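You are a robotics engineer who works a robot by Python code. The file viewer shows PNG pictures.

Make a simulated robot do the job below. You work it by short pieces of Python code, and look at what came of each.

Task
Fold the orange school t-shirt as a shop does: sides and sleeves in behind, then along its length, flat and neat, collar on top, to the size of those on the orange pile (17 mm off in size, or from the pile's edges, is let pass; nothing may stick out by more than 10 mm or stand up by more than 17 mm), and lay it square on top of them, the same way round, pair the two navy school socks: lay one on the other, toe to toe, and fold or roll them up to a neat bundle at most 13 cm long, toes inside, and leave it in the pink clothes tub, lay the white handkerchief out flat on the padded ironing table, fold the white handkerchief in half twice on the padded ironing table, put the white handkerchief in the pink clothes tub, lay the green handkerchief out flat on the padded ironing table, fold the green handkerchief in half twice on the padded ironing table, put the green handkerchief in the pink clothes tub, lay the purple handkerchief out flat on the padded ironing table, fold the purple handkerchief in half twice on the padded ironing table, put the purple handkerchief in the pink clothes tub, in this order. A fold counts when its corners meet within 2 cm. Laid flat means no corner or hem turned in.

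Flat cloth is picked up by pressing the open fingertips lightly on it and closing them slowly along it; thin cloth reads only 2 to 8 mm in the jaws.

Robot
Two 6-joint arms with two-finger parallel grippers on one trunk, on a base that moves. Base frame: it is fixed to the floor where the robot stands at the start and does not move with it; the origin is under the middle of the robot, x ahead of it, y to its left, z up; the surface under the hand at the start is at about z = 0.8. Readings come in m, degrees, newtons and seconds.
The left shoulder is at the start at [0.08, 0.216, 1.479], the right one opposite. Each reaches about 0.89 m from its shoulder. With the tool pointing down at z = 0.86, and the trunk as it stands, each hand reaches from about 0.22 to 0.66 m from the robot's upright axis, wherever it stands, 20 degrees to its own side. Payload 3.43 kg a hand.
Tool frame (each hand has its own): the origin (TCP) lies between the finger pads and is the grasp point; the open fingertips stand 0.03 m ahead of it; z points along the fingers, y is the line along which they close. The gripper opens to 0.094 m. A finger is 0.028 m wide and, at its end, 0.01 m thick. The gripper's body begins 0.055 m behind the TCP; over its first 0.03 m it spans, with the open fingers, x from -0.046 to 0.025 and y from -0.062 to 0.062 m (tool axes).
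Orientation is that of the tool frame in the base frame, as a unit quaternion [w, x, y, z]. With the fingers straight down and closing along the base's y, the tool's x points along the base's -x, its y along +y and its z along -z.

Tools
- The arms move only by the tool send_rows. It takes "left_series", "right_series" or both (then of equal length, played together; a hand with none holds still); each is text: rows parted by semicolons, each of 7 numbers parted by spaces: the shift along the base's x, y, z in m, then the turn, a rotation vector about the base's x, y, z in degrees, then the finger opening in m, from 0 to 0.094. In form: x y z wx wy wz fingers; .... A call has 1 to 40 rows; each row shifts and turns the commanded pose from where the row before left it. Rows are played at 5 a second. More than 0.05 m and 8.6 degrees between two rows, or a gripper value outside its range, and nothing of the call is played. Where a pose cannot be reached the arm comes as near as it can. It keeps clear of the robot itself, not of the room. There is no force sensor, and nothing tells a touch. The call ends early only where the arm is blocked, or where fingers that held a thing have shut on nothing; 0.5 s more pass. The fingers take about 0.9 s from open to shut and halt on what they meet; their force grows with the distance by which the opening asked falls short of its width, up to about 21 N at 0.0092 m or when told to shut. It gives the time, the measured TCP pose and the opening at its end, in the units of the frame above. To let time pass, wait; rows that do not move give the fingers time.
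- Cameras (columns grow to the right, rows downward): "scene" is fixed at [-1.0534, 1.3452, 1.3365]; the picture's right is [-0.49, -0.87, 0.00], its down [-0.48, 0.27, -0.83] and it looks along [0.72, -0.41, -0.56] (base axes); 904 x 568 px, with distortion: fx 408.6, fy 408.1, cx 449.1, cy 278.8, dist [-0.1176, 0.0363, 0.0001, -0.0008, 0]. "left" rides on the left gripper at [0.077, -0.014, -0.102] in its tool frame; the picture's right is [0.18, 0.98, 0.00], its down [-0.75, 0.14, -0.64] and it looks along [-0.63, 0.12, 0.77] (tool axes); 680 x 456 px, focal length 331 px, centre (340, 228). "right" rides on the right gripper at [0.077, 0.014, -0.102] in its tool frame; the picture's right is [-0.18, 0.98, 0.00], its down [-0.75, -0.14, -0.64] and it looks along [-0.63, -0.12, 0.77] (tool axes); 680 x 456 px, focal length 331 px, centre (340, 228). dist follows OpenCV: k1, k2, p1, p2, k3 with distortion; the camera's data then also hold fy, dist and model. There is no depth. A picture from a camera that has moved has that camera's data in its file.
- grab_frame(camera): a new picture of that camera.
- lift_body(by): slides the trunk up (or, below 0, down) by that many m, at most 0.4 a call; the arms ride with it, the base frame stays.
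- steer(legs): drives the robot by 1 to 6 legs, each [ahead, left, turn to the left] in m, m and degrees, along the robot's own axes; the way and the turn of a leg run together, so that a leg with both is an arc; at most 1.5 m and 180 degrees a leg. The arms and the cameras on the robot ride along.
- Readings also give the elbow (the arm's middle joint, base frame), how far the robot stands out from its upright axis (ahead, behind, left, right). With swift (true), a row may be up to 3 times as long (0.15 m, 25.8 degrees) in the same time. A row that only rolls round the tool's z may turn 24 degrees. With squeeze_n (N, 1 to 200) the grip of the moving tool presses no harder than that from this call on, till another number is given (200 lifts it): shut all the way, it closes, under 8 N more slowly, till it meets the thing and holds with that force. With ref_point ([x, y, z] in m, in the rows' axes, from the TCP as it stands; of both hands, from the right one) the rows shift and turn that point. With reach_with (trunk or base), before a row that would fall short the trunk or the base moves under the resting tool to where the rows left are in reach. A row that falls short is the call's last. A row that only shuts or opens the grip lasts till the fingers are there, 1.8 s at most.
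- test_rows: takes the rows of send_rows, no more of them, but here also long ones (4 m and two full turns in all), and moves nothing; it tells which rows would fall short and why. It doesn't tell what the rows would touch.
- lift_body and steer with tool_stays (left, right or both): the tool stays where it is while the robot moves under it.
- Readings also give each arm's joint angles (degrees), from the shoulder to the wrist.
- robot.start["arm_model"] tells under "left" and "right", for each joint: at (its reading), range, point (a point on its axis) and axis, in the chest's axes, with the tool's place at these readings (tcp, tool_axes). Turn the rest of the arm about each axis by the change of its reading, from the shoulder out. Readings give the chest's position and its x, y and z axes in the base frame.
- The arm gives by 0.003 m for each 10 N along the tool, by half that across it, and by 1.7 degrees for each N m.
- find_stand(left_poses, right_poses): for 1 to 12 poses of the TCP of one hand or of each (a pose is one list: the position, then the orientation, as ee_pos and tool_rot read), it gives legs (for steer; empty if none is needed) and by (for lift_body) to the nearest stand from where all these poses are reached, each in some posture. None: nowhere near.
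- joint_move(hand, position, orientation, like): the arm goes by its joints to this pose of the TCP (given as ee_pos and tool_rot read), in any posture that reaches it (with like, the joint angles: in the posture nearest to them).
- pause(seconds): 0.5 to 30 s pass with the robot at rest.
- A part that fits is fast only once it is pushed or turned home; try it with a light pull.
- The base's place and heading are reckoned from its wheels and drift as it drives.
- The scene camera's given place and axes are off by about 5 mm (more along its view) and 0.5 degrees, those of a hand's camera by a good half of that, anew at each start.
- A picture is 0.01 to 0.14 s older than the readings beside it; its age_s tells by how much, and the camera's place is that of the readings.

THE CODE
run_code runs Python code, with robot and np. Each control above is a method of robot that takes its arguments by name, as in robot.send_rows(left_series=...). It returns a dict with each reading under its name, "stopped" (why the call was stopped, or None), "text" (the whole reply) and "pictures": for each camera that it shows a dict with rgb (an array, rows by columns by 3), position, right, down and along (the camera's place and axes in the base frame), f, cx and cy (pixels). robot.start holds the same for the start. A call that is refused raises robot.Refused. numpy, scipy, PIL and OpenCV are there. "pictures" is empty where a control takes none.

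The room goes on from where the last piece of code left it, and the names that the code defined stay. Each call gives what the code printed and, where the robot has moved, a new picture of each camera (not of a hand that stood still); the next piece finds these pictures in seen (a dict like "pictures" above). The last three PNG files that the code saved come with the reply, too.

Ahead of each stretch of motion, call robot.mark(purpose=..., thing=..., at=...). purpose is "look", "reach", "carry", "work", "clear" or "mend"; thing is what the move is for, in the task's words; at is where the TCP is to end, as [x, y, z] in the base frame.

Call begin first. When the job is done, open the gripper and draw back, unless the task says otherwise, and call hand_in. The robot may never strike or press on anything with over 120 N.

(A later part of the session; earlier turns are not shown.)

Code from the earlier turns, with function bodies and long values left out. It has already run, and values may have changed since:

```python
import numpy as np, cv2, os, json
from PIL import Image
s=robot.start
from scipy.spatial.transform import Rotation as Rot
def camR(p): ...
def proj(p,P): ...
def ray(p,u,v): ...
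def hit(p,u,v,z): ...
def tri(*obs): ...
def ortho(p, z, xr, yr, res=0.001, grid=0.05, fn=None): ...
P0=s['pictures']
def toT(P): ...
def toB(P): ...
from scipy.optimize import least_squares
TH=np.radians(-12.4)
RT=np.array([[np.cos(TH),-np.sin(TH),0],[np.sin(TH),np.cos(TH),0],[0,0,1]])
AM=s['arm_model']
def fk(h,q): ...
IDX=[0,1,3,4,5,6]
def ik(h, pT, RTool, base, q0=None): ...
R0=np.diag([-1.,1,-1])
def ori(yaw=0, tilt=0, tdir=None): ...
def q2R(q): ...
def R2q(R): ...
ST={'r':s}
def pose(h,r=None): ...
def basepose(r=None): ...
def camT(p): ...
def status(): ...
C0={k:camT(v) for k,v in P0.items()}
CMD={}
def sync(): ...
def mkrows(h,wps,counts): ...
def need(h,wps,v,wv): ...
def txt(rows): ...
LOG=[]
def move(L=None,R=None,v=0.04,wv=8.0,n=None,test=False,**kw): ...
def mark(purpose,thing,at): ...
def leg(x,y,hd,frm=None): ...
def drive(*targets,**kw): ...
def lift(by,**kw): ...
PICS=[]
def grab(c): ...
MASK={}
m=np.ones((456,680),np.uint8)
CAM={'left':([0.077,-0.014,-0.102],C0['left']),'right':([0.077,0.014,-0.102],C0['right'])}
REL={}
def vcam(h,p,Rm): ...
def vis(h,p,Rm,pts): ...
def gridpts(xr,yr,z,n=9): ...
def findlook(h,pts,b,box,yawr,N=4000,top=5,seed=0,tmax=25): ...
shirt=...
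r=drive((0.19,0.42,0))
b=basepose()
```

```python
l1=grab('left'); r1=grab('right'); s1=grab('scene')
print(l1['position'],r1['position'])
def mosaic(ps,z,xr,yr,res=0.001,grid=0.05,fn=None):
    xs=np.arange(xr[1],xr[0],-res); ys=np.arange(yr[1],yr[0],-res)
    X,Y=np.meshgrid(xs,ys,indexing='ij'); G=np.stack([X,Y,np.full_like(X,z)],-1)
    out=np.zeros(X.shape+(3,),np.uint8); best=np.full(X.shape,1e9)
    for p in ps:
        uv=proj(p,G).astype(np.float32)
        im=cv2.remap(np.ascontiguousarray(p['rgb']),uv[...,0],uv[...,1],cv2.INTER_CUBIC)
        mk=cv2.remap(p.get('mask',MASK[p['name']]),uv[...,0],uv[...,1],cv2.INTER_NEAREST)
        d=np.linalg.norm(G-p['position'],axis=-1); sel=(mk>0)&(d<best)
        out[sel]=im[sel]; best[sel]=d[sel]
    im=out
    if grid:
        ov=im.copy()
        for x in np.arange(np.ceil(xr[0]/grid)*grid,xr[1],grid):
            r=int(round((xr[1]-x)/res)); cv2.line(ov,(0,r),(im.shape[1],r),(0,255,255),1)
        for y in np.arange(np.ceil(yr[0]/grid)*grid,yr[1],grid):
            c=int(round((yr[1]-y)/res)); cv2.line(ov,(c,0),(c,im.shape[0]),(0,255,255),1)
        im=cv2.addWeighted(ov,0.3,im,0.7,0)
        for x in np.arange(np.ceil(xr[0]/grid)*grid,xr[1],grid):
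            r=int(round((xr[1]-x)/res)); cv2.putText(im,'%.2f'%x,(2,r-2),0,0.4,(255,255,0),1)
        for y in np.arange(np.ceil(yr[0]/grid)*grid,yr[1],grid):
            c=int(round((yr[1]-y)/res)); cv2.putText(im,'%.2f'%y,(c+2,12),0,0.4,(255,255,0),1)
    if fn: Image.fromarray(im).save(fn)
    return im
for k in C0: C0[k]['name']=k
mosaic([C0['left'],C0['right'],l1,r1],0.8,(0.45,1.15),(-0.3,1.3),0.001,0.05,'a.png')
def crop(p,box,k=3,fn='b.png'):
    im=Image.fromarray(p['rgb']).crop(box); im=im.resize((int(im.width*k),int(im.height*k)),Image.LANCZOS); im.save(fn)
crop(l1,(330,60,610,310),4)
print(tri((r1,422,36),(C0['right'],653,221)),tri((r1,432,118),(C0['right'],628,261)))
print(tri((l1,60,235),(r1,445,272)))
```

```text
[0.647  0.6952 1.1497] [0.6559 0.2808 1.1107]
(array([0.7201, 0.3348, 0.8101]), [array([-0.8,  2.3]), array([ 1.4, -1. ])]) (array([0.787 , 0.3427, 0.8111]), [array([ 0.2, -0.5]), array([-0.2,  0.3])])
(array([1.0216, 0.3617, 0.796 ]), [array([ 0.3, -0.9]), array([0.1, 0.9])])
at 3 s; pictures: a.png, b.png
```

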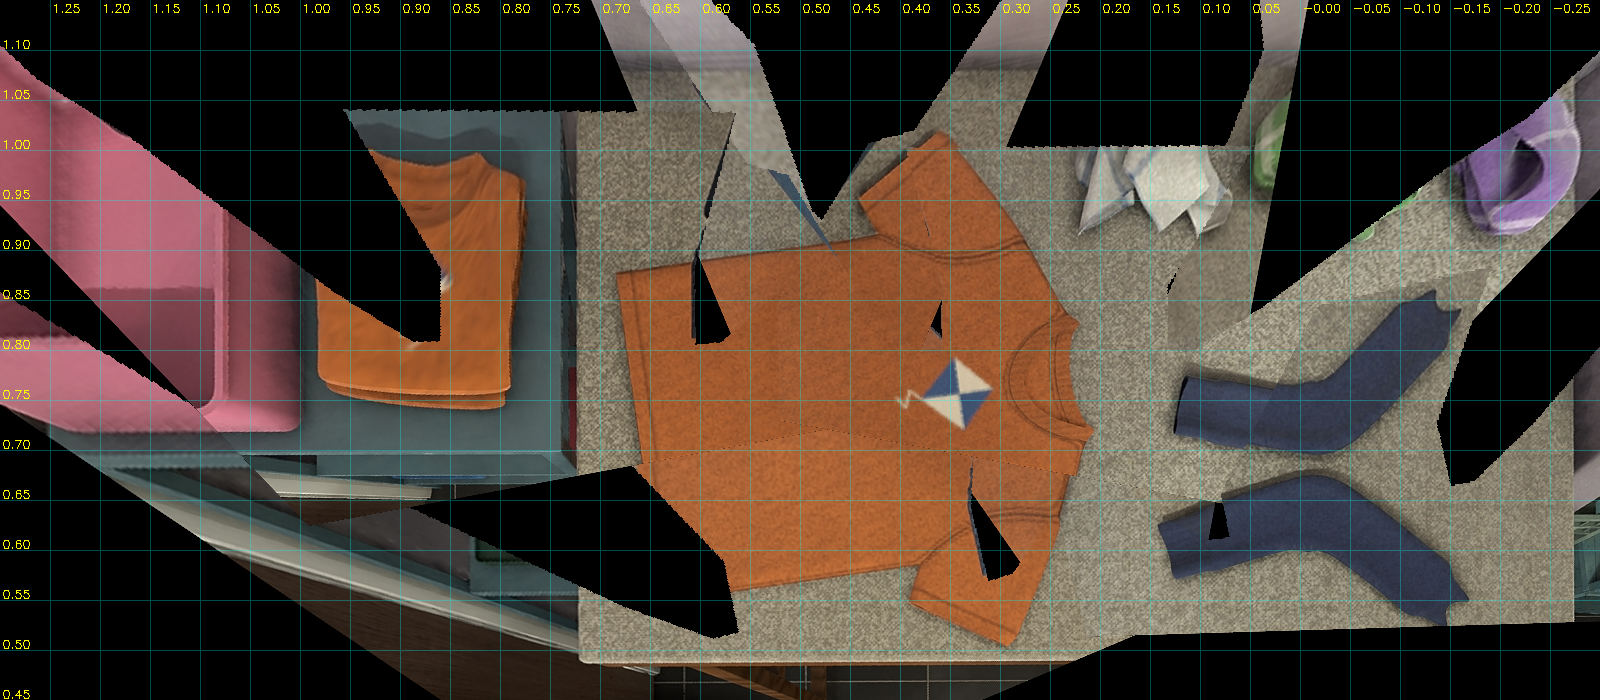

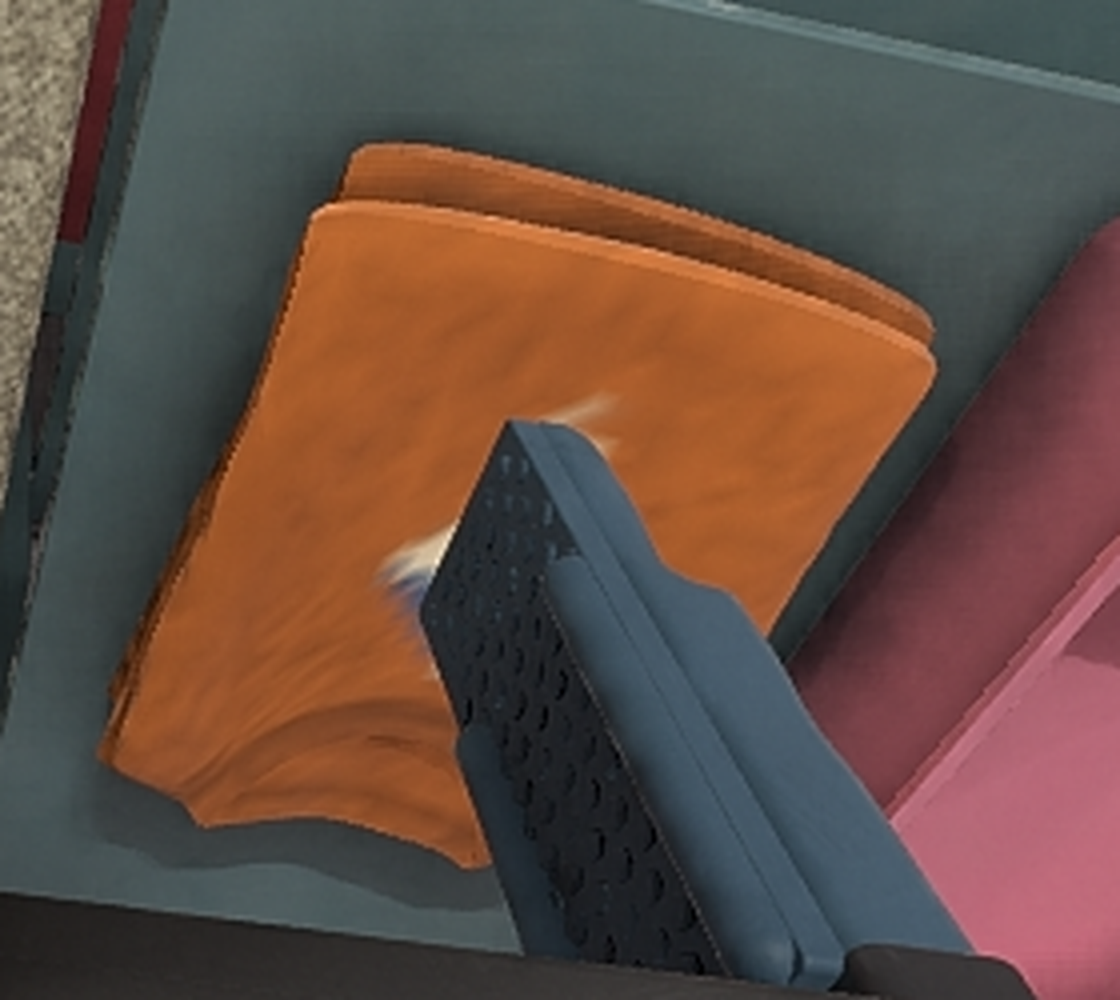

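```python
crop(r1,(250,20,450,200),6,'a.png')
crop(l1,(220,80,380,220),6,'b.png')
crop(r1,(0,50,380,310),3.5,'c.png')
```

```text
at 3 s; pictures: a.png, b.png, c.png
```

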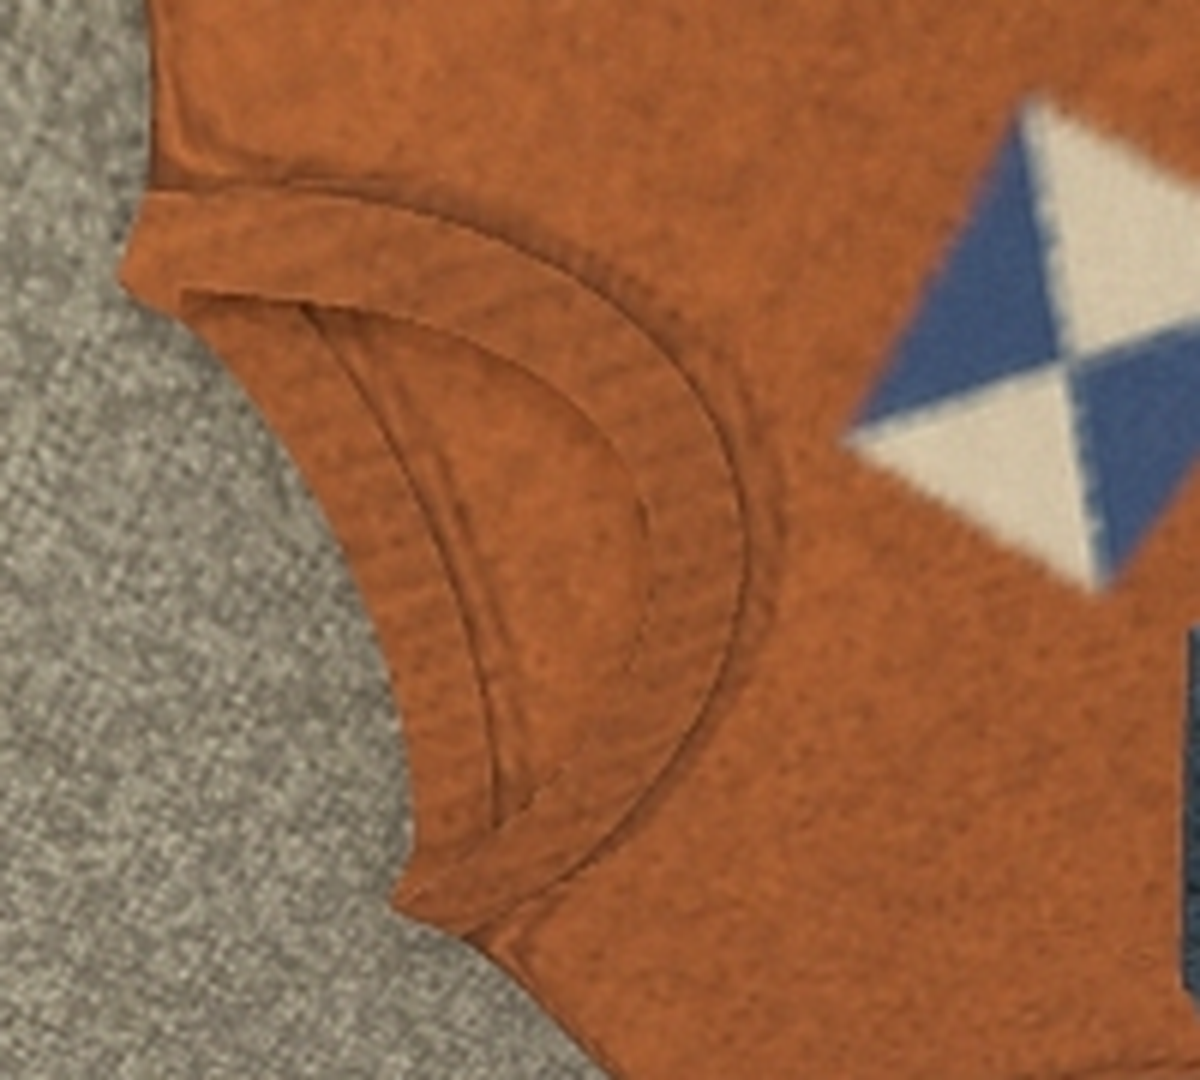

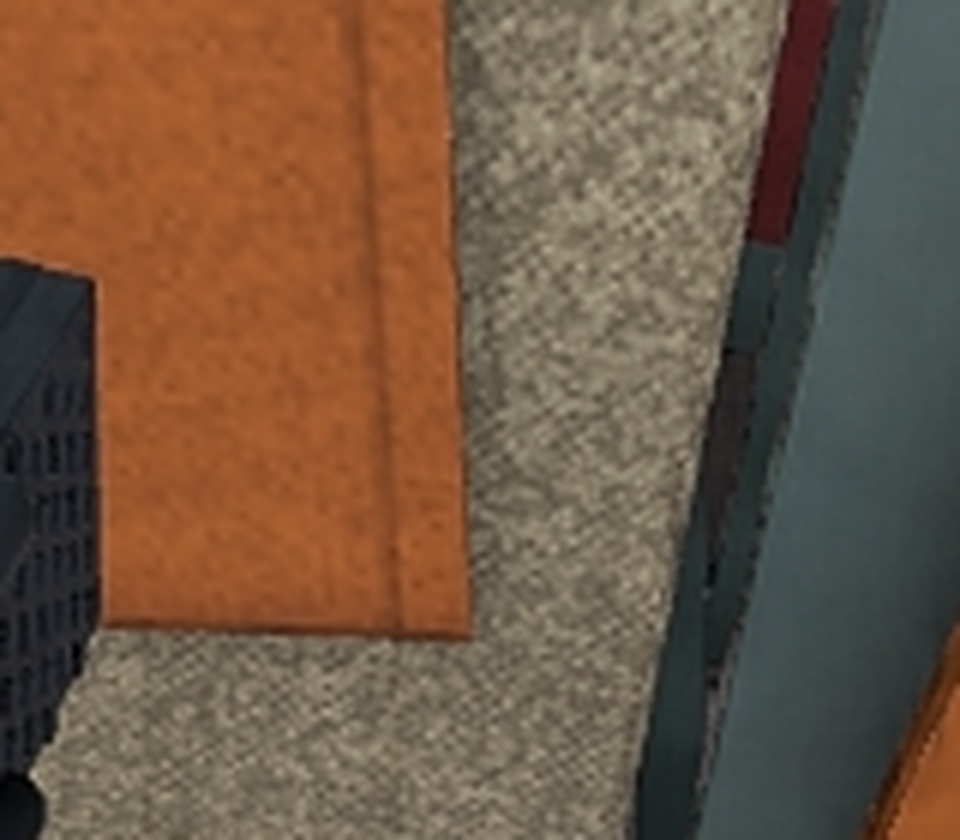

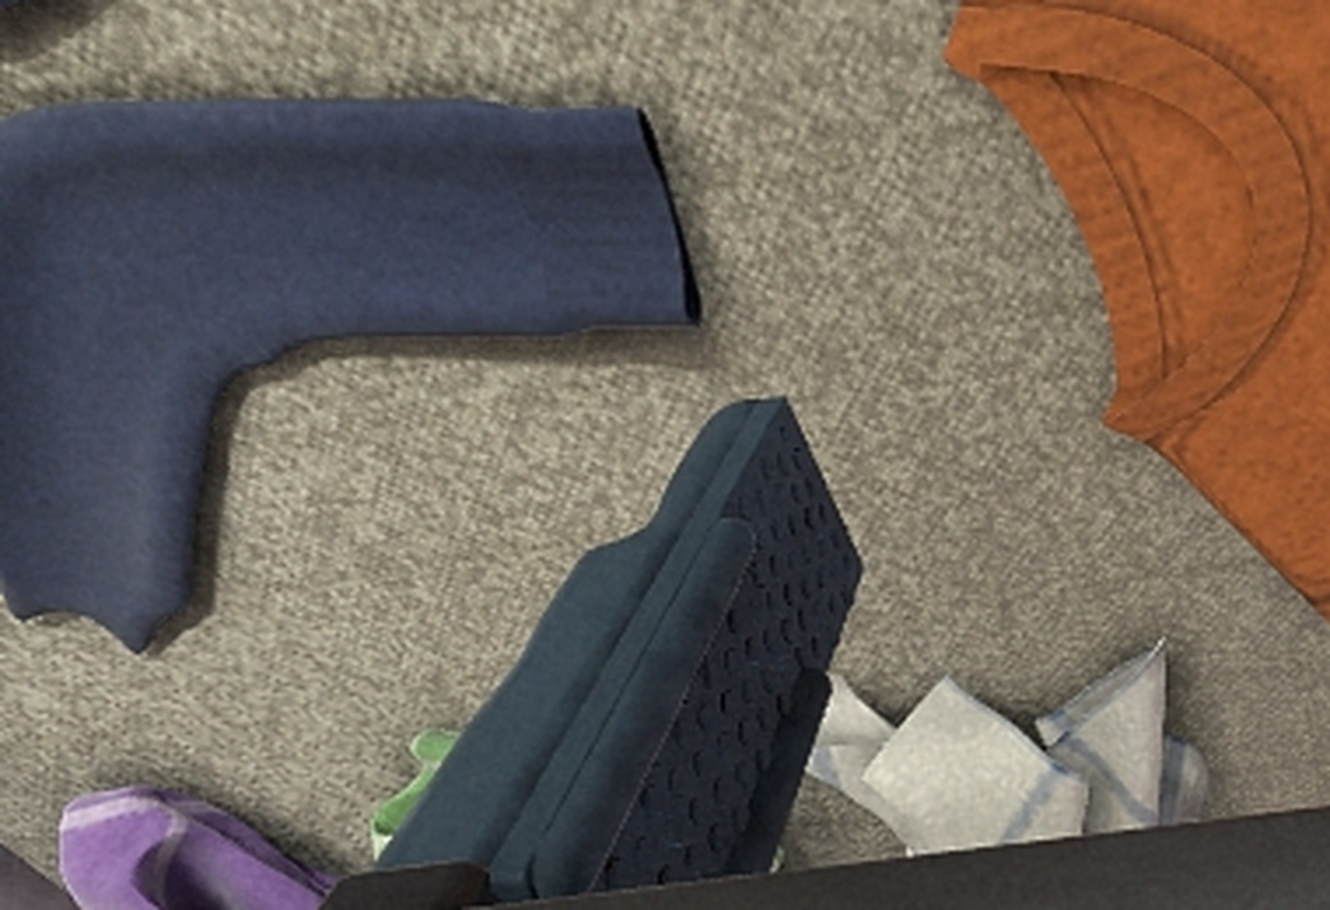

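```python
b=basepose()
L=[((0.77,0.885,1.06),ori(-4,0),0.094)]; Rr=[((0.70,0.21,1.03),ori(97,0),0.094)]
print(ik('left',L[0][0],L[0][1],b),ik('right',Rr[0][0],Rr[0][1],b))
print(vis('left',L[0][0],L[0][1],np.array([(0.76,0.79,.81),(0.77,0.98,.81),(0.97,0.78,.81),(0.99,0.97,.81),(1.0,0.88,.81)])))
move(L,Rr,test=True)
mark('look','orange pile',L[0][0])
move(L,Rr)
status()
l2=grab('left'); r2=grab('right')
```

```text
(array([  25.8512,   37.5829,    0.    ,   68.1159,   -0.0026, -105.7096,  -30.0537]), np.float64(1.0118538602858597e-11)) (array([  -0.4513,   15.3947,    0.    ,   98.5906,   -0.0061, -113.9933,  -96.3484]), np.float64(8.82702995500806e-12))
[ True  True  True  True  True]
13 rows: every row is in reach
left at [0.7709 0.8871 1.0585] err mm [ 0.9  2.1 -1.5] deg 0.3 w 0.0941
right at [0.7008 0.2123 1.0301] err mm [0.8 2.3 0.1] deg 0.1 w 0.0941
left [0.7709 0.8871 1.0585] z-axis [ 0.    -0.004 -1.   ] yaw -4.2 w 0.0941 q [26.1, 37.4, 0.0, 68.2, 0.2, -105.7, -30.2]
right [0.7008 0.2123 1.0301] z-axis [ 0.  0. -1.] yaw 97.1 w 0.0941 q [-0.6, 15.3, 0.0, 98.8, 0.0, -114.1, -96.4]
base [0.1837 0.4226 0.2    1.479 ] t 6.3 stopped None
at 6 s; pictures: scene, right, left
```

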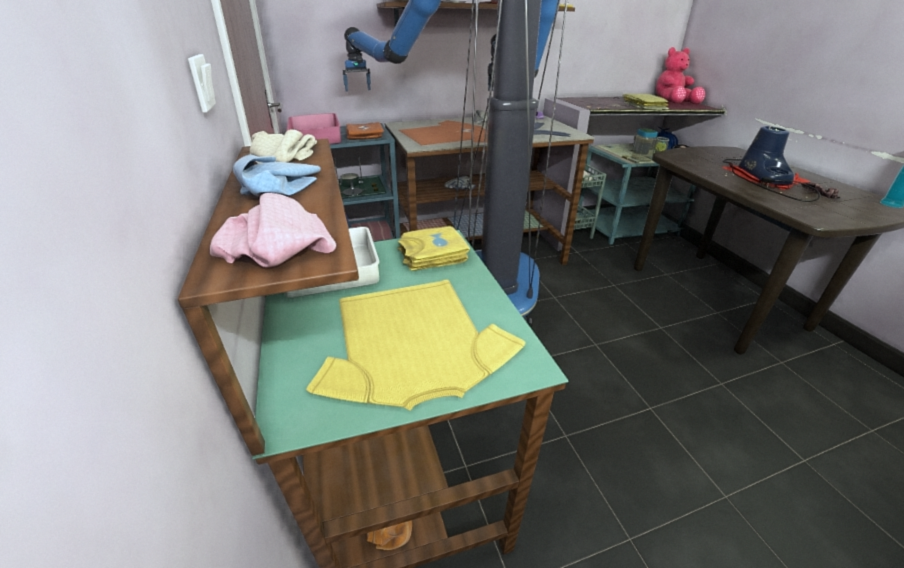

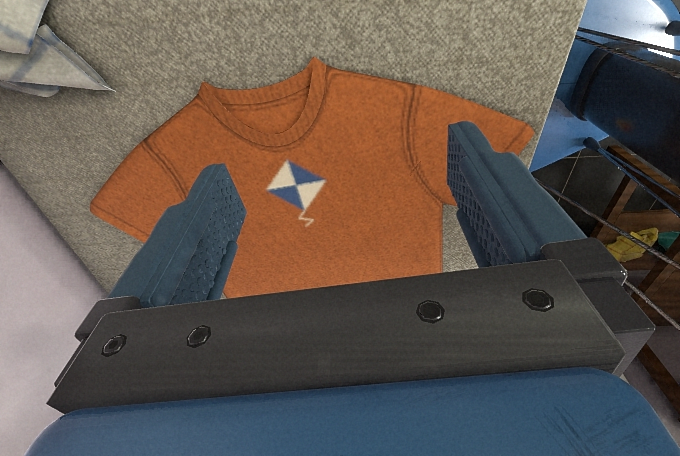

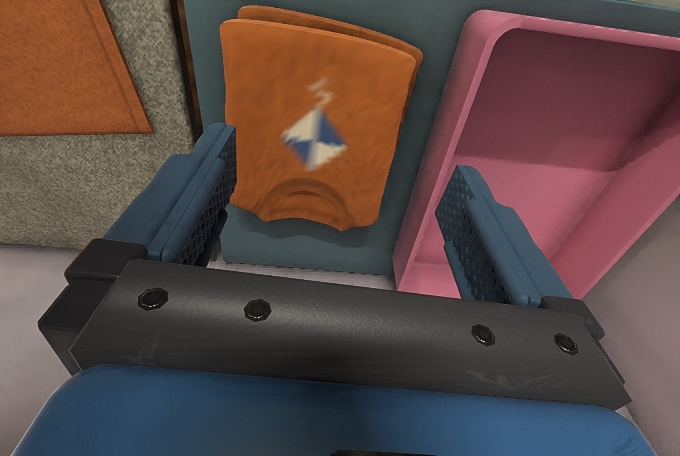

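```python
crop(l2,(200,0,480,260),4,'a.png')
for nm,a,b_ in [('neckR',(330+203/4,60+826/4),(265,221)),('neckL',(330+472/4,60+867/4),(341,231)),('nearR',(330+313/4,60+210/4),(221,22)),('nearL',(330+936/4,60+362/4),(417,59)),('lowR',(330+355/4,60+150/4),(239,8)),('lowL',(330+935/4,60+325/4),(423,53)),('hem',(298.5,186),(153,133))]:
    print(nm,tri((l1,*a),(l2,*b_)))
def sweep(p,q,xr,yr,zs,res=0.001):
    out=[]
    for z in zs:
        A=cv2.cvtColor(ortho(p,z,xr,yr,res,0),cv2.COLOR_RGB2GRAY).astype(np.float32); B=cv2.cvtColor(ortho(q,z,xr,yr,res,0),cv2.COLOR_RGB2GRAY).astype(np.float32)
        A=cv2.GaussianBlur(A,(0,0),1)-cv2.GaussianBlur(A,(0,0),5);B=cv2.GaussianBlur(B,(0,0),1)-cv2.GaussianBlur(B,(0,0),5)
        m=cv2.matchTemplate(A,B[10:-10,10:-10],cv2.TM_CCOEFF_NORMED); i=np.unravel_index(m.argmax(),m.shape)
        out.append((round(z,4),round(float(m[10,10]),2),round(float(m.max()),2),(int(i[0])-10,int(i[1])-10)))
    return out
print(sweep(l1,l2,(0.76,0.87),(0.64,0.72),np.arange(0.788,0.812,0.002)))
print(sweep(r1,r2,(0.70,0.86),(0.15,0.30),np.arange(0.788,0.812,0.002)))
print(sweep(C0['left'],C0['right'],(0.72,0.80),(0.33,0.39),np.arange(0.788,0.812,0.002)))
mosaic([C0['left'],l1,r1,l2,r2],0.8,(0.45,1.1),(0.15,1.05),0.0007,0.05,'b.png');
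```

```text
neckR (array([0.9642, 0.8114, 0.833 ]), [array([ 0.1, -0.4]), array([-0.2,  0.4])])
neckL (array([0.9651, 0.9086, 0.8364]), [array([-0.2,  0.4]), array([ 0.2, -0.5])])
nearR (array([0.7509, 0.7815, 0.8337]), [array([ 0.5, -1. ]), array([-0.3,  1.3])])
nearL (array([0.76  , 0.9535, 0.8331]), [array([ 0.5, -0.6]), array([-0.3,  0.8])])
lowR (array([0.7417, 0.7925, 0.8134]), [array([ 0.4, -0.7]), array([-0.2,  0.9])])
lowL (array([0.7577, 0.9625, 0.8136]), [array([ 0.1, -0.1]), array([-0.1,  0.1])])
hem (array([0.8721, 0.6853, 0.8069]), [array([ 0. , -0.1]), array([-0.1,  0.1])])
[(np.float64(0.788), -0.16, 0.67, (-4, -7)), (np.float64(0.79), -0.17, 0.67, (-3, -6)), (np.float64(0.792), -0.19, 0.68, (-3, -5)), (np.float64(0.794), -0.18, 0.67, (-3, -4)), (np.float64(0.796), -0.1, 0.66, (-2, -3)), (np.float64(0.798), 0.07, 0.67, (-2, -2)), (np.float64(0.8), 0.31, 0.67, (-2, -2)), (np.float64(0.802), 0.51, 0.66, (-2, -1)), (np.float64(0.804), 0.59, 0.66, (-1, 0)), (np.float64(0.806), 0.5, 0.67, (-1, 1)), (np.float64(0.808), 0.32, 0.67, (-1, 2)), (np.float64(0.81), 0.14, 0.67, (0, 3)), (np.float64(0.812), 0.02, 0.67, (0, 4))]
[(np.float64(0.788), -0.01, 0.61, (3, 3)), (np.float64(0.79), 0.01, 0.62, (4, 3)), (np.float64(0.792), 0.04, 0.64, (4, 2)), (np.float64(0.794), 0.06, 0.65, (4, 1)), (np.float64(0.796), 0.03, 0.65, (4, 0)), (np.float64(0.798), -0.01, 0.66, (5, -1)), (np.float64(0.8), -0.05, 0.67, (5, -2)), (np.float64(0.802), -0.07, 0.67, (5, -3)), (np.float64(0.804), -0.06, 0.65, (5, -4)), (np.float64(0.806), -0.05, 0.65, (6, -5)), (np.float64(0.808), -0.03, 0.66, (6, -5)), (np.float64(0.81), -0.02, 0.67, (6, -6)), (np.float64(0.812), -0.0, 0.66, (6, -7))]
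[(np.float64(0.788), -0.05, 0.07, (1, 6)), (np.float64(0.79), -0.02, 0.1, (-1, 10)), (np.float64(0.792), -0.01, 0.33, (-2, 10)), (np.float64(0.794), -0.01, 0.74, (-2, 10)), (np.float64(0.796), 0.01, 0.98, (-1, 10)), (np.float64(0.798), 0.1, 0.97, (0, 7)), (np.float64(0.8), 0.37, 0.97, (0, 5)), (np.float64(0.802), 0.8, 0.96, (0, 2)), (np.float64(0.804), 0.89, 0.94, (1, -1)), (np.float64(0.806), 0.45, 0.92, (1, -3)), (np.float64(0.808), 0.12, 0.88, (2, -6)), (np.float64(0.81), 0.09, 0.84, (2, -8)), (np.float64(0.812), 0.19, 0.74, (3, -10))]
at 6 s; pictures: a.png, b.png
```

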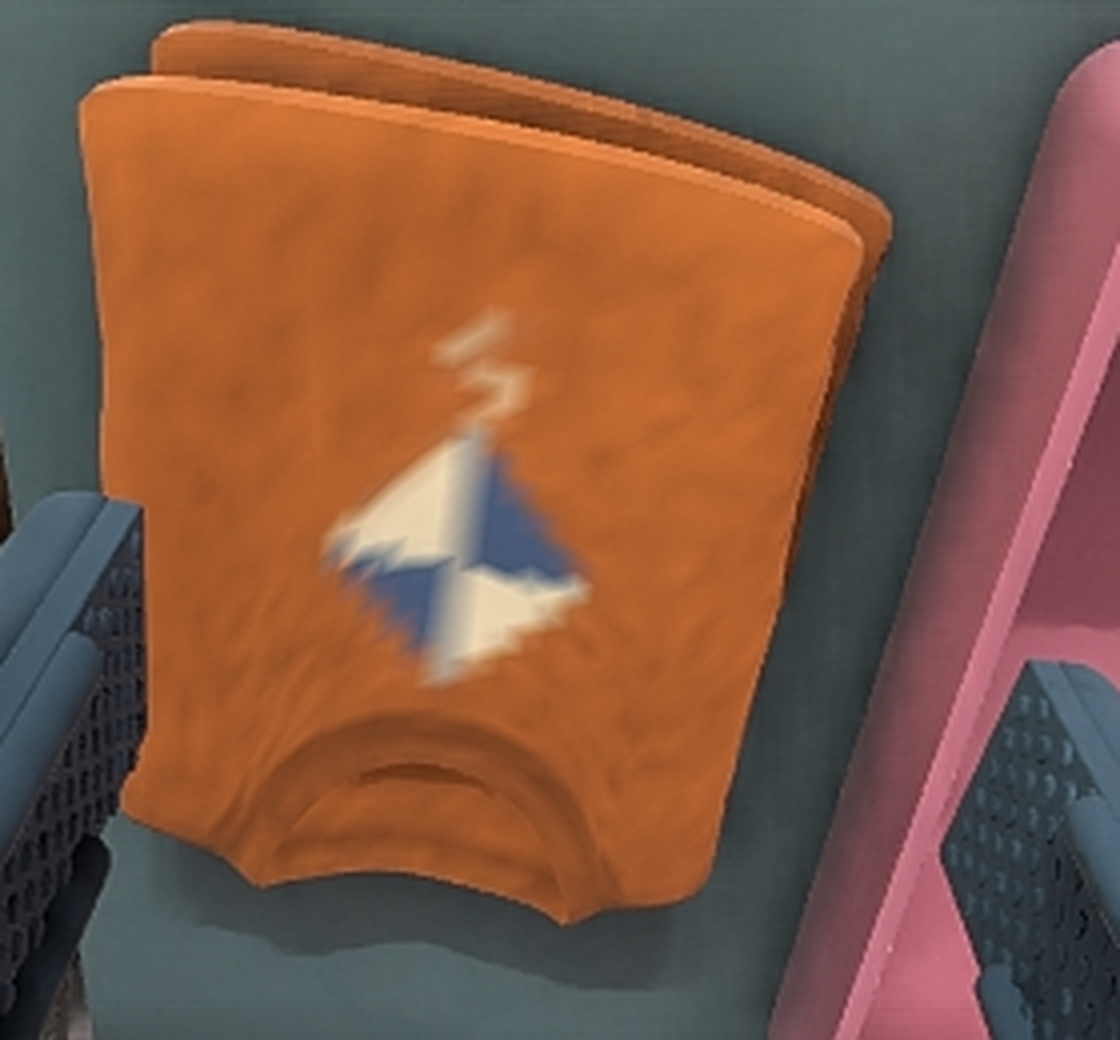

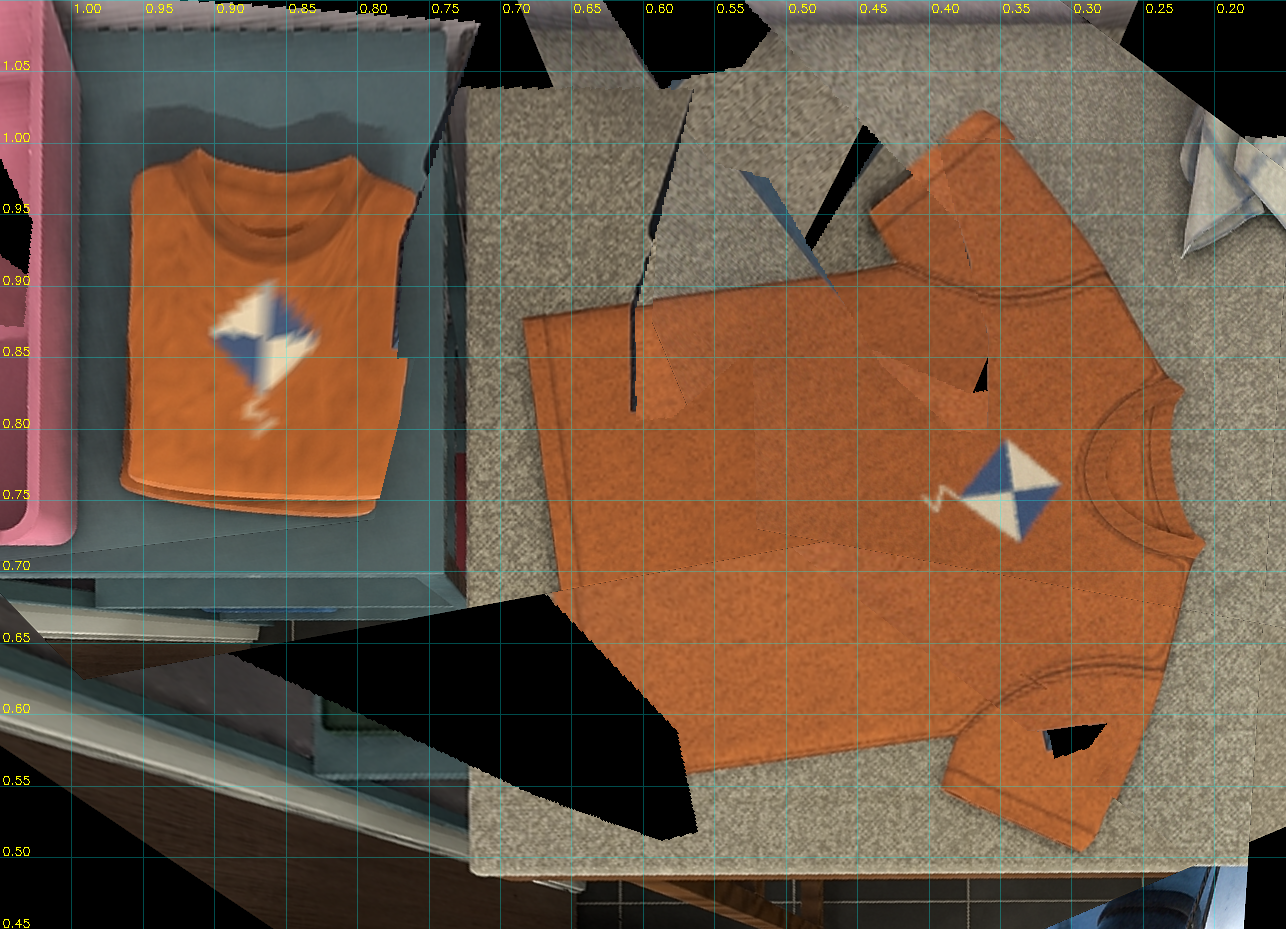

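```python
A=mosaic([l1],0.833,(0.70,1.02),(0.74,1.0),0.0005,0.02);B=mosaic([l2],0.833,(0.70,1.02),(0.74,1.0),0.0005,0.02)
Image.fromarray(np.hstack([A,B])).save('a.png')
A=mosaic([r2],0.803,(0.48,1.05),(0.18,0.55),0.0006,0.02);B=mosaic([C0['left'],l1],0.803,(0.48,1.05),(0.25,0.72),0.0006,0.02)
Image.fromarray(np.hstack([B,A])).save('b.png')
print(tri((l1,379,36),(l2,196,0)))
```

```text
(array([0.7239, 0.7443, 0.7749]), [array([-5.5, 22.2]), array([ -1.8, -26.4])])
at 6 s; pictures: a.png, b.png
```

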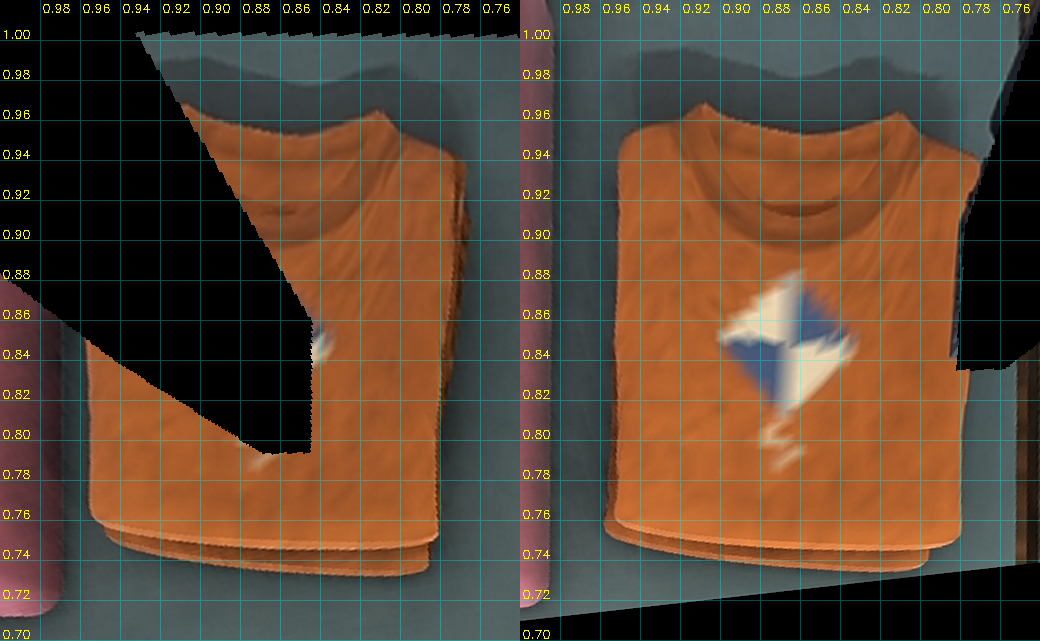

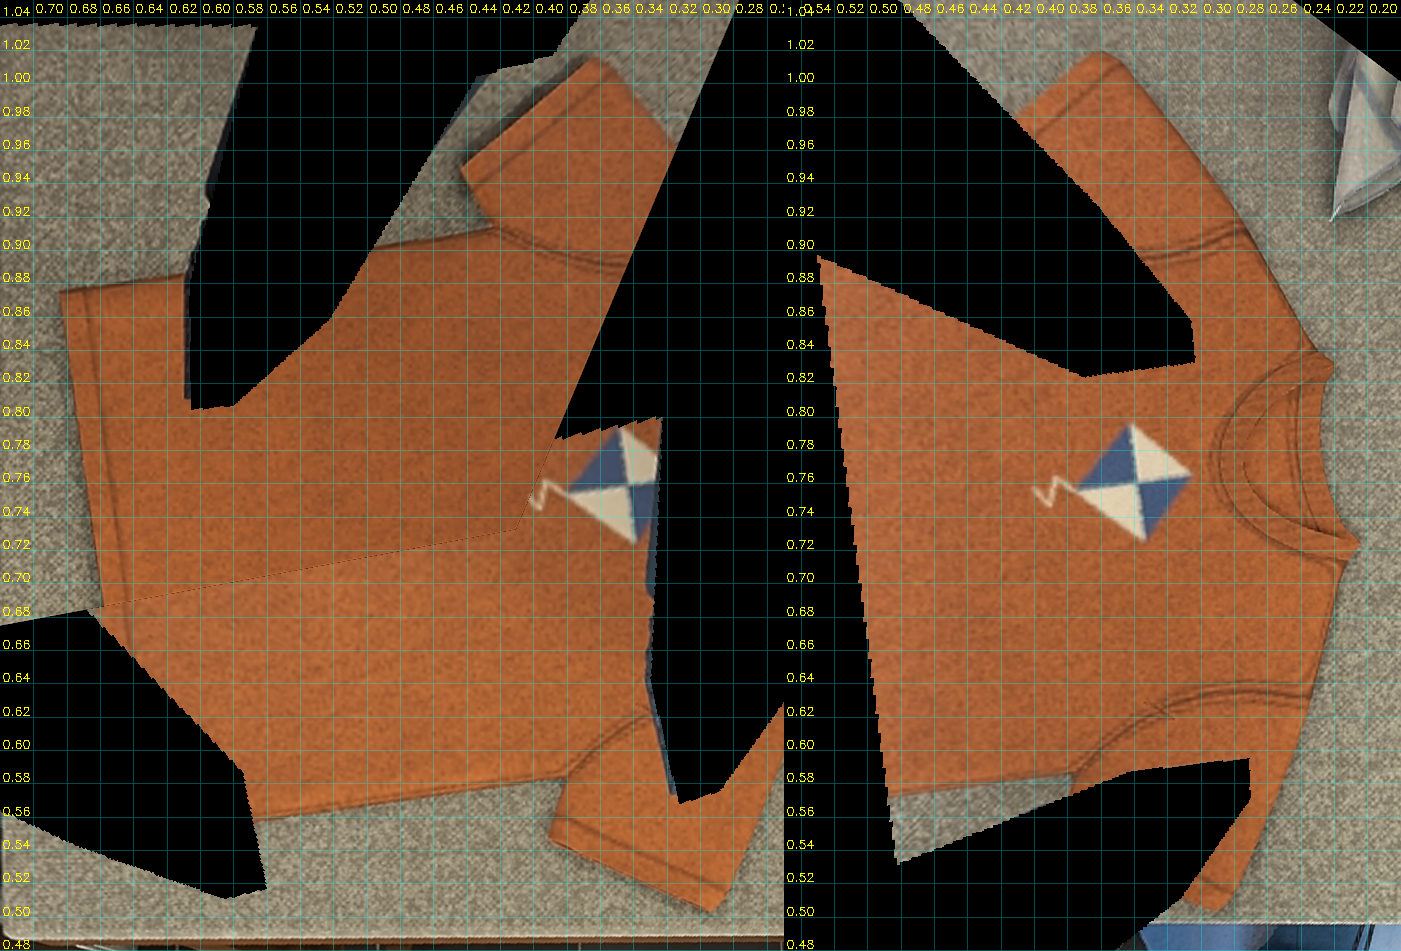

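```python
ang=8.1; av=np.array([np.sin(np.radians(ang)),-np.cos(np.radians(ang)),0]); bv=np.array([np.cos(np.radians(ang)),np.sin(np.radians(ang)),0]); UP=np.array([0,0,1.])
H0=np.array([0.7116,0.6607,0])
def SH(a,b,z): return H0+a*av+b*bv+z*UP
YL,YR=ang-90,ang+90
L=[(SH(0.018,-0.093,0.87),ori(YL),0.05)]; Rr=[(SH(0.411,-0.093,0.87),ori(YR),0.05)]
mark('reach','orange school t-shirt',SH(0.411,-0.093,0.83))
move(L,Rr)
status()
l3=grab('left'); r3=grab('right')
def tipmark(p,h,z=0.803,w=0.05,fn=None,k=2):
    P,Rm,_=pose(h); im=cv2.resize(p['rgb'],None,fx=k,fy=k,interpolation=cv2.INTER_CUBIC)
    for sg in(-1,1):
        c=[P+Rm@np.array([x,sg*y,0]) for x,y in((-.014,w/2),(.014,w/2),(.014,w/2+.01),(-.014,w/2+.01))]
        c=np.array(c); c[:,2]=z; cv2.polylines(im,[(proj(p,c)*k).round().astype(np.int32)],True,(0,255,0),1)
    if fn: Image.fromarray(im).save(fn)
    return im
Image.fromarray(np.hstack([tipmark(l3,'left')[:600,300:1100],tipmark(r3,'right')[:600,300:1100]])).save('a.png')
```

```text
left at [0.6234 0.6312 0.868 ] err mm [ 1.3  1.4 -2. ] deg 0.4 w 0.0502
right at [0.6782 0.2428 0.8707] err mm [0.7 2.1 0.7] deg 0.3 w 0.0504
left [0.6234 0.6312 0.868 ] z-axis [-0.003  0.007 -1.   ] yaw -81.9 w 0.0502 q [-1.4, 1.2, 0.0, 87.5, -0.3, -88.9, -80.5]
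right [0.6782 0.2428 0.8707] z-axis [ 0.002 -0.001 -1.   ] yaw 97.8 w 0.0504 q [-4.8, 10.1, 0.0, 77.0, -0.1, -87.0, -92.9]
base [0.1835 0.4227 0.2    1.479 ] t 8.7 stopped None
at 9 s; pictures: scene, right, left, a.png
```

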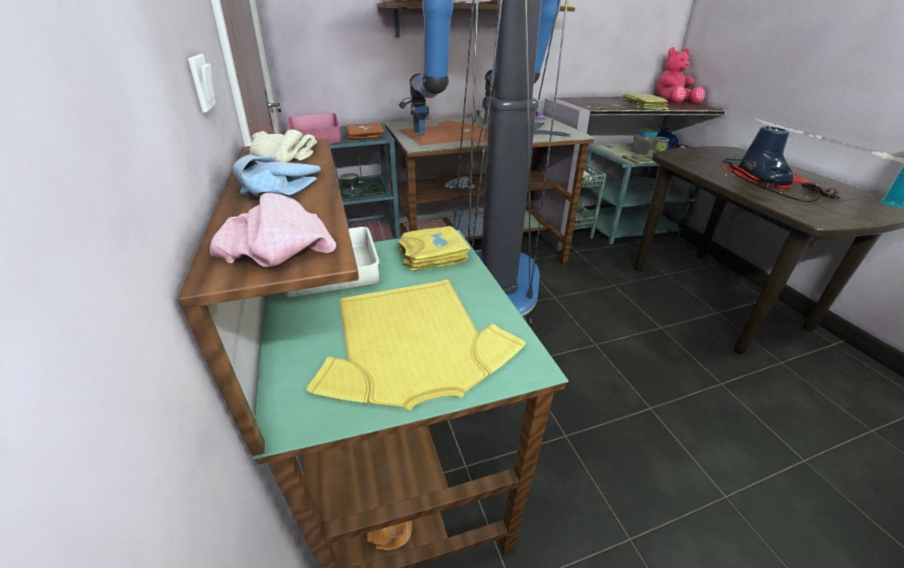

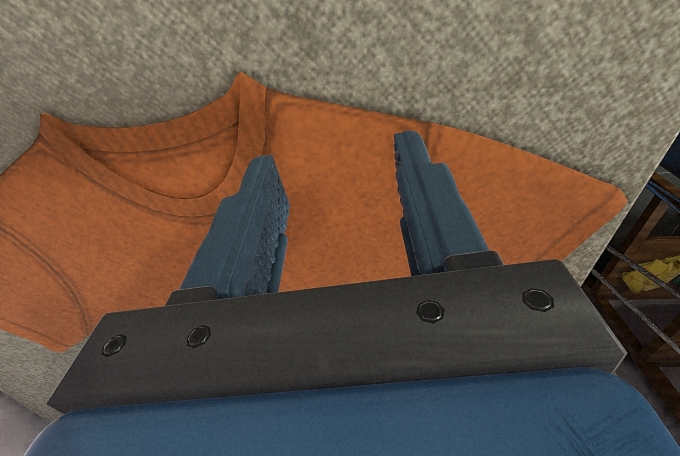

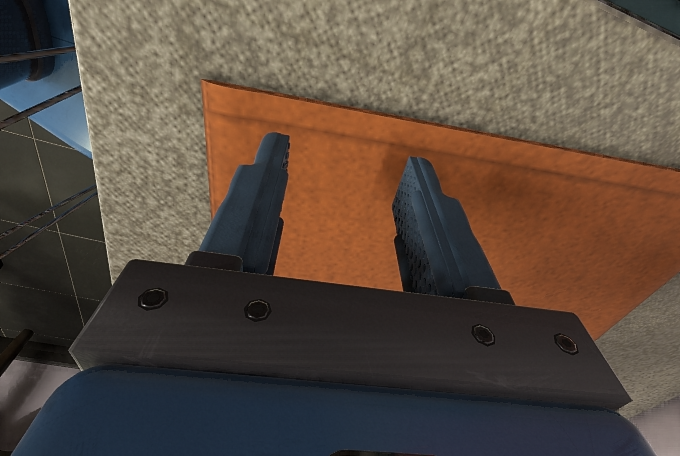

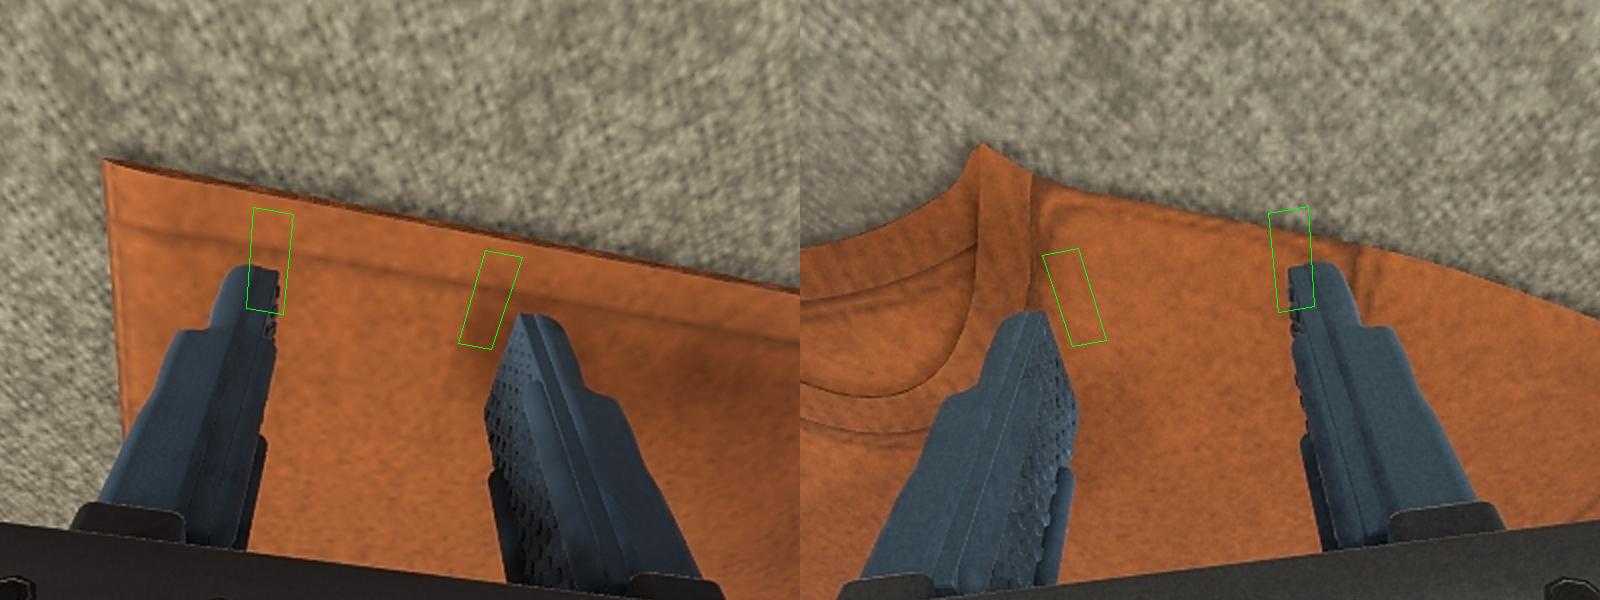

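```python
def sweep(p,q,xr,yr,zs,res=0.001):
    out=[]
    for z in zs:
        A=cv2.cvtColor(ortho(p,z,xr,yr,res,0),cv2.COLOR_RGB2GRAY).astype(np.float32); B=cv2.cvtColor(ortho(q,z,xr,yr,res,0),cv2.COLOR_RGB2GRAY).astype(np.float32)
        A=cv2.GaussianBlur(A,(0,0),1)-cv2.GaussianBlur(A,(0,0),5);B=cv2.GaussianBlur(B,(0,0),1)-cv2.GaussianBlur(B,(0,0),5)
        m=cv2.matchTemplate(A,B[10:-10,10:-10],cv2.TM_CCOEFF_NORMED); i=np.unravel_index(m.argmax(),m.shape)
        out.append('%.3f:%.2f(%d,%d)'%(z,m.max(),i[0]-10,i[1]-10))
    return ' '.join(out)
print(sweep(r2,r3,(0.55,0.82),(0.17,0.22),np.arange(0.79,0.812,0.002)))
def matchpts(p,q,z,xr,yr,res=0.0008,win=24,step=20,srch=12,thr=0.6):
    A=cv2.cvtColor(ortho(p,z,xr,yr,res,0),cv2.COLOR_RGB2GRAY).astype(np.float32); B=cv2.cvtColor(ortho(q,z,xr,yr,res,0),cv2.COLOR_RGB2GRAY).astype(np.float32)
    A=cv2.GaussianBlur(A,(0,0),1.2)-cv2.GaussianBlur(A,(0,0),6);B=cv2.GaussianBlur(B,(0,0),1.2)-cv2.GaussianBlur(B,(0,0),6)
    out=[]
    for i in range(win+srch,A.shape[0]-win-srch,step):
        for j in range(win+srch,A.shape[1]-win-srch,step):
            T=A[i-win:i+win+1,j-win:j+win+1]
            if T.std()<1: continue
            m=cv2.matchTemplate(B[i-win-srch:i+win+srch+1,j-win-srch:j+win+srch+1],T,cv2.TM_CCOEFF_NORMED); a,c=np.unravel_index(m.argmax(),m.shape)
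            if m.max()<thr or a in(0,2*srch) or c in(0,2*srch): continue
            da=(m[a+1,c]-m[a-1,c])/(2*(2*m[a,c]-m[a+1,c]-m[a-1,c])); dc=(m[a,c+1]-m[a,c-1])/(2*(2*m[a,c]-m[a,c+1]-m[a,c-1]))
            P1=np.array([xr[1]-i*res,yr[1]-j*res,z]); P2=np.array([xr[1]-(i+a+da-srch)*res,yr[1]-(j+c+dc-srch)*res,z])
            out.append((proj(p,P1),proj(q,P2),P1))
    return out
for nm,(p,q,xr,yr) in {'r2r3':(r2,r3,(0.5,0.95),(0.14,0.26)),'l1l2':(l1,l2,(0.72,1.0),(0.6,0.74)),'l0l3':(C0['left'],l3,(0.48,0.7),(0.55,0.73)),'l1l3':(l1,l3,(0.66,0.85),(0.6,0.74))}.items():
    M=matchpts(p,q,0.802,xr,yr,step=15,win=16)
    X=np.array([tri((p,*a),(q,*b_))[0] for a,b_,_ in M]) if M else np.zeros((0,3))
    print(nm,len(M),np.percentile(X[:,2],[10,25,50,75,90]) if M else '')
print(hit(l3,203,80,0.803),SH(0,-0.165,0),hit(r3,241,71,0.803))
```

```text
0.790:0.29(10,10) 0.792:0.28(10,10) 0.794:0.27(10,10) 0.796:0.32(0,1) 0.798:0.37(0,1) 0.800:0.40(0,1) 0.802:0.40(0,1) 0.804:0.38(0,1) 0.806:0.35(-1,1) 0.808:0.31(-1,1) 0.810:0.26(-1,1) 0.812:0.21(-1,1)
r2r3 101 [0.801  0.8019 0.8029 0.8051 0.8075]
l1l2 101 [0.8016 0.8026 0.804  0.8066 0.8069]
l0l3 12 [0.7993 0.7995 0.8038 0.804  0.8041]
l1l3 54 [0.8064 0.8072 0.8085 0.8093 0.8097]
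[0.5513 0.6397 0.803 ] [0.5482 0.6375 0.    ] [0.7239 0.2052 0.803 ]
at 9 s; pictures: none, as the robot has not moved
```

```python
sync()
gL=SH(0.017,-0.092,0); gR=SH(0.407,-0.092,0)
move([(gL+0.835*UP,ori(YL),0.05)],[(gR+0.835*UP,ori(YR),0.05)],v=0.015)
move([(gL+0.831*UP,None,None)],[(gR+0.831*UP,None,None)])
status()
```

```text
left at [0.6233 0.6313 0.8353] err mm [0.4 0.4 0.3] deg 0.4 w 0.0502
right at [0.6778 0.2452 0.8348] err mm [-0.1  0.4 -0.2] deg 0.2 w 0.0504
left at [0.6231 0.6313 0.8332] err mm [0.2 0.4 2.2] deg 0.3 w 0.0502
right at [0.6777 0.245  0.8326] err mm [-0.2  0.2  1.6] deg 0.2 w 0.0504
left [0.6231 0.6313 0.8332] z-axis [ 0.002 -0.004 -1.   ] yaw -81.8 w 0.0502 q [-1.1, 2.1, 0.0, 79.9, 0.3, -82.0, -80.8]
right [0.6777 0.245  0.8326] z-axis [ 0.003  0.001 -1.   ] yaw 98.3 w 0.0504 q [-5.1, 11.7, 0.0, 67.7, 0.0, -79.3, -93.1]
base [0.1828 0.4228 0.2    1.4792] t 10.1 stopped None
at 10 s; pictures: scene, right, left
```

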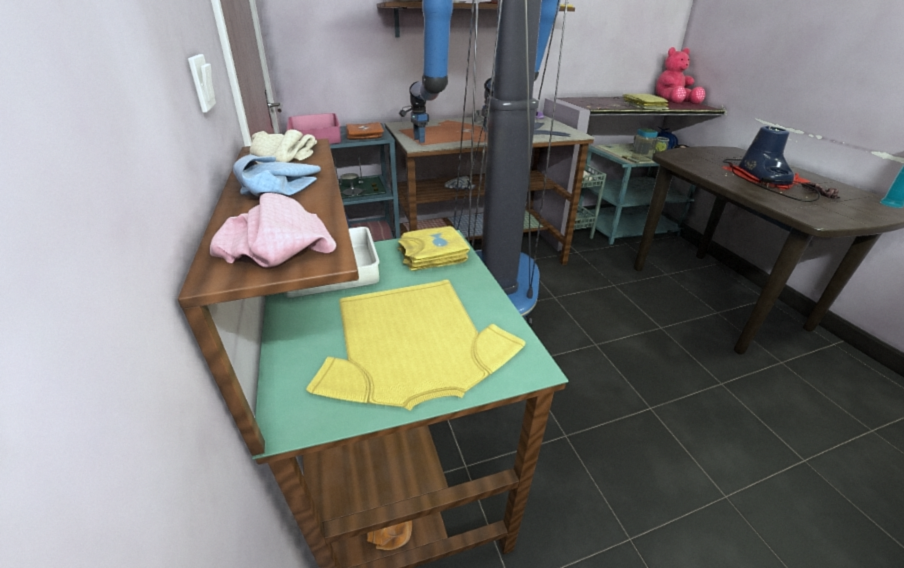

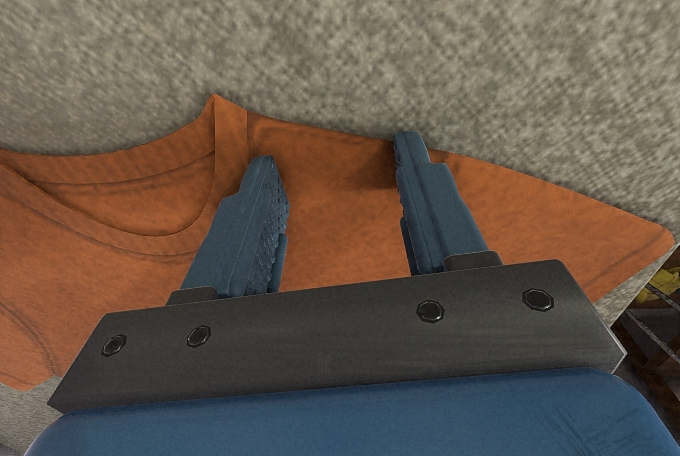

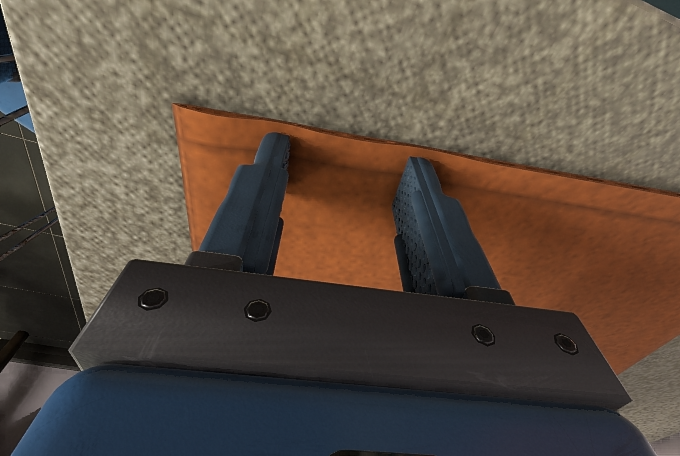

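```python
move([(None,None,0.0),(None,None,0.0)],[(None,None,0.0),(None,None,0.0)],n=[7,1])
status()
```

```text
left at [0.6236 0.631  0.8334] err mm [0.7 0.1 2.4] deg 0.3 w 0.0038
right at [0.678  0.2453 0.8327] err mm [0.2 0.5 1.7] deg 0.5 w 0.0078
left [0.6236 0.631  0.8334] z-axis [ 0.002 -0.004 -1.   ] yaw -81.9 w 0.0038 q [-1.1, 2.2, 0.0, 80.0, 0.3, -82.0, -80.9]
right [0.678  0.2453 0.8327] z-axis [ 0.006  0.001 -1.   ] yaw 98.4 w 0.0078 q [-5.1, 11.7, 0.0, 67.9, 0.0, -79.3, -93.1]
base [0.1831 0.4227 0.2    1.479 ] t 18.1 stopped None
at 18 s; pictures: scene, right, left
```

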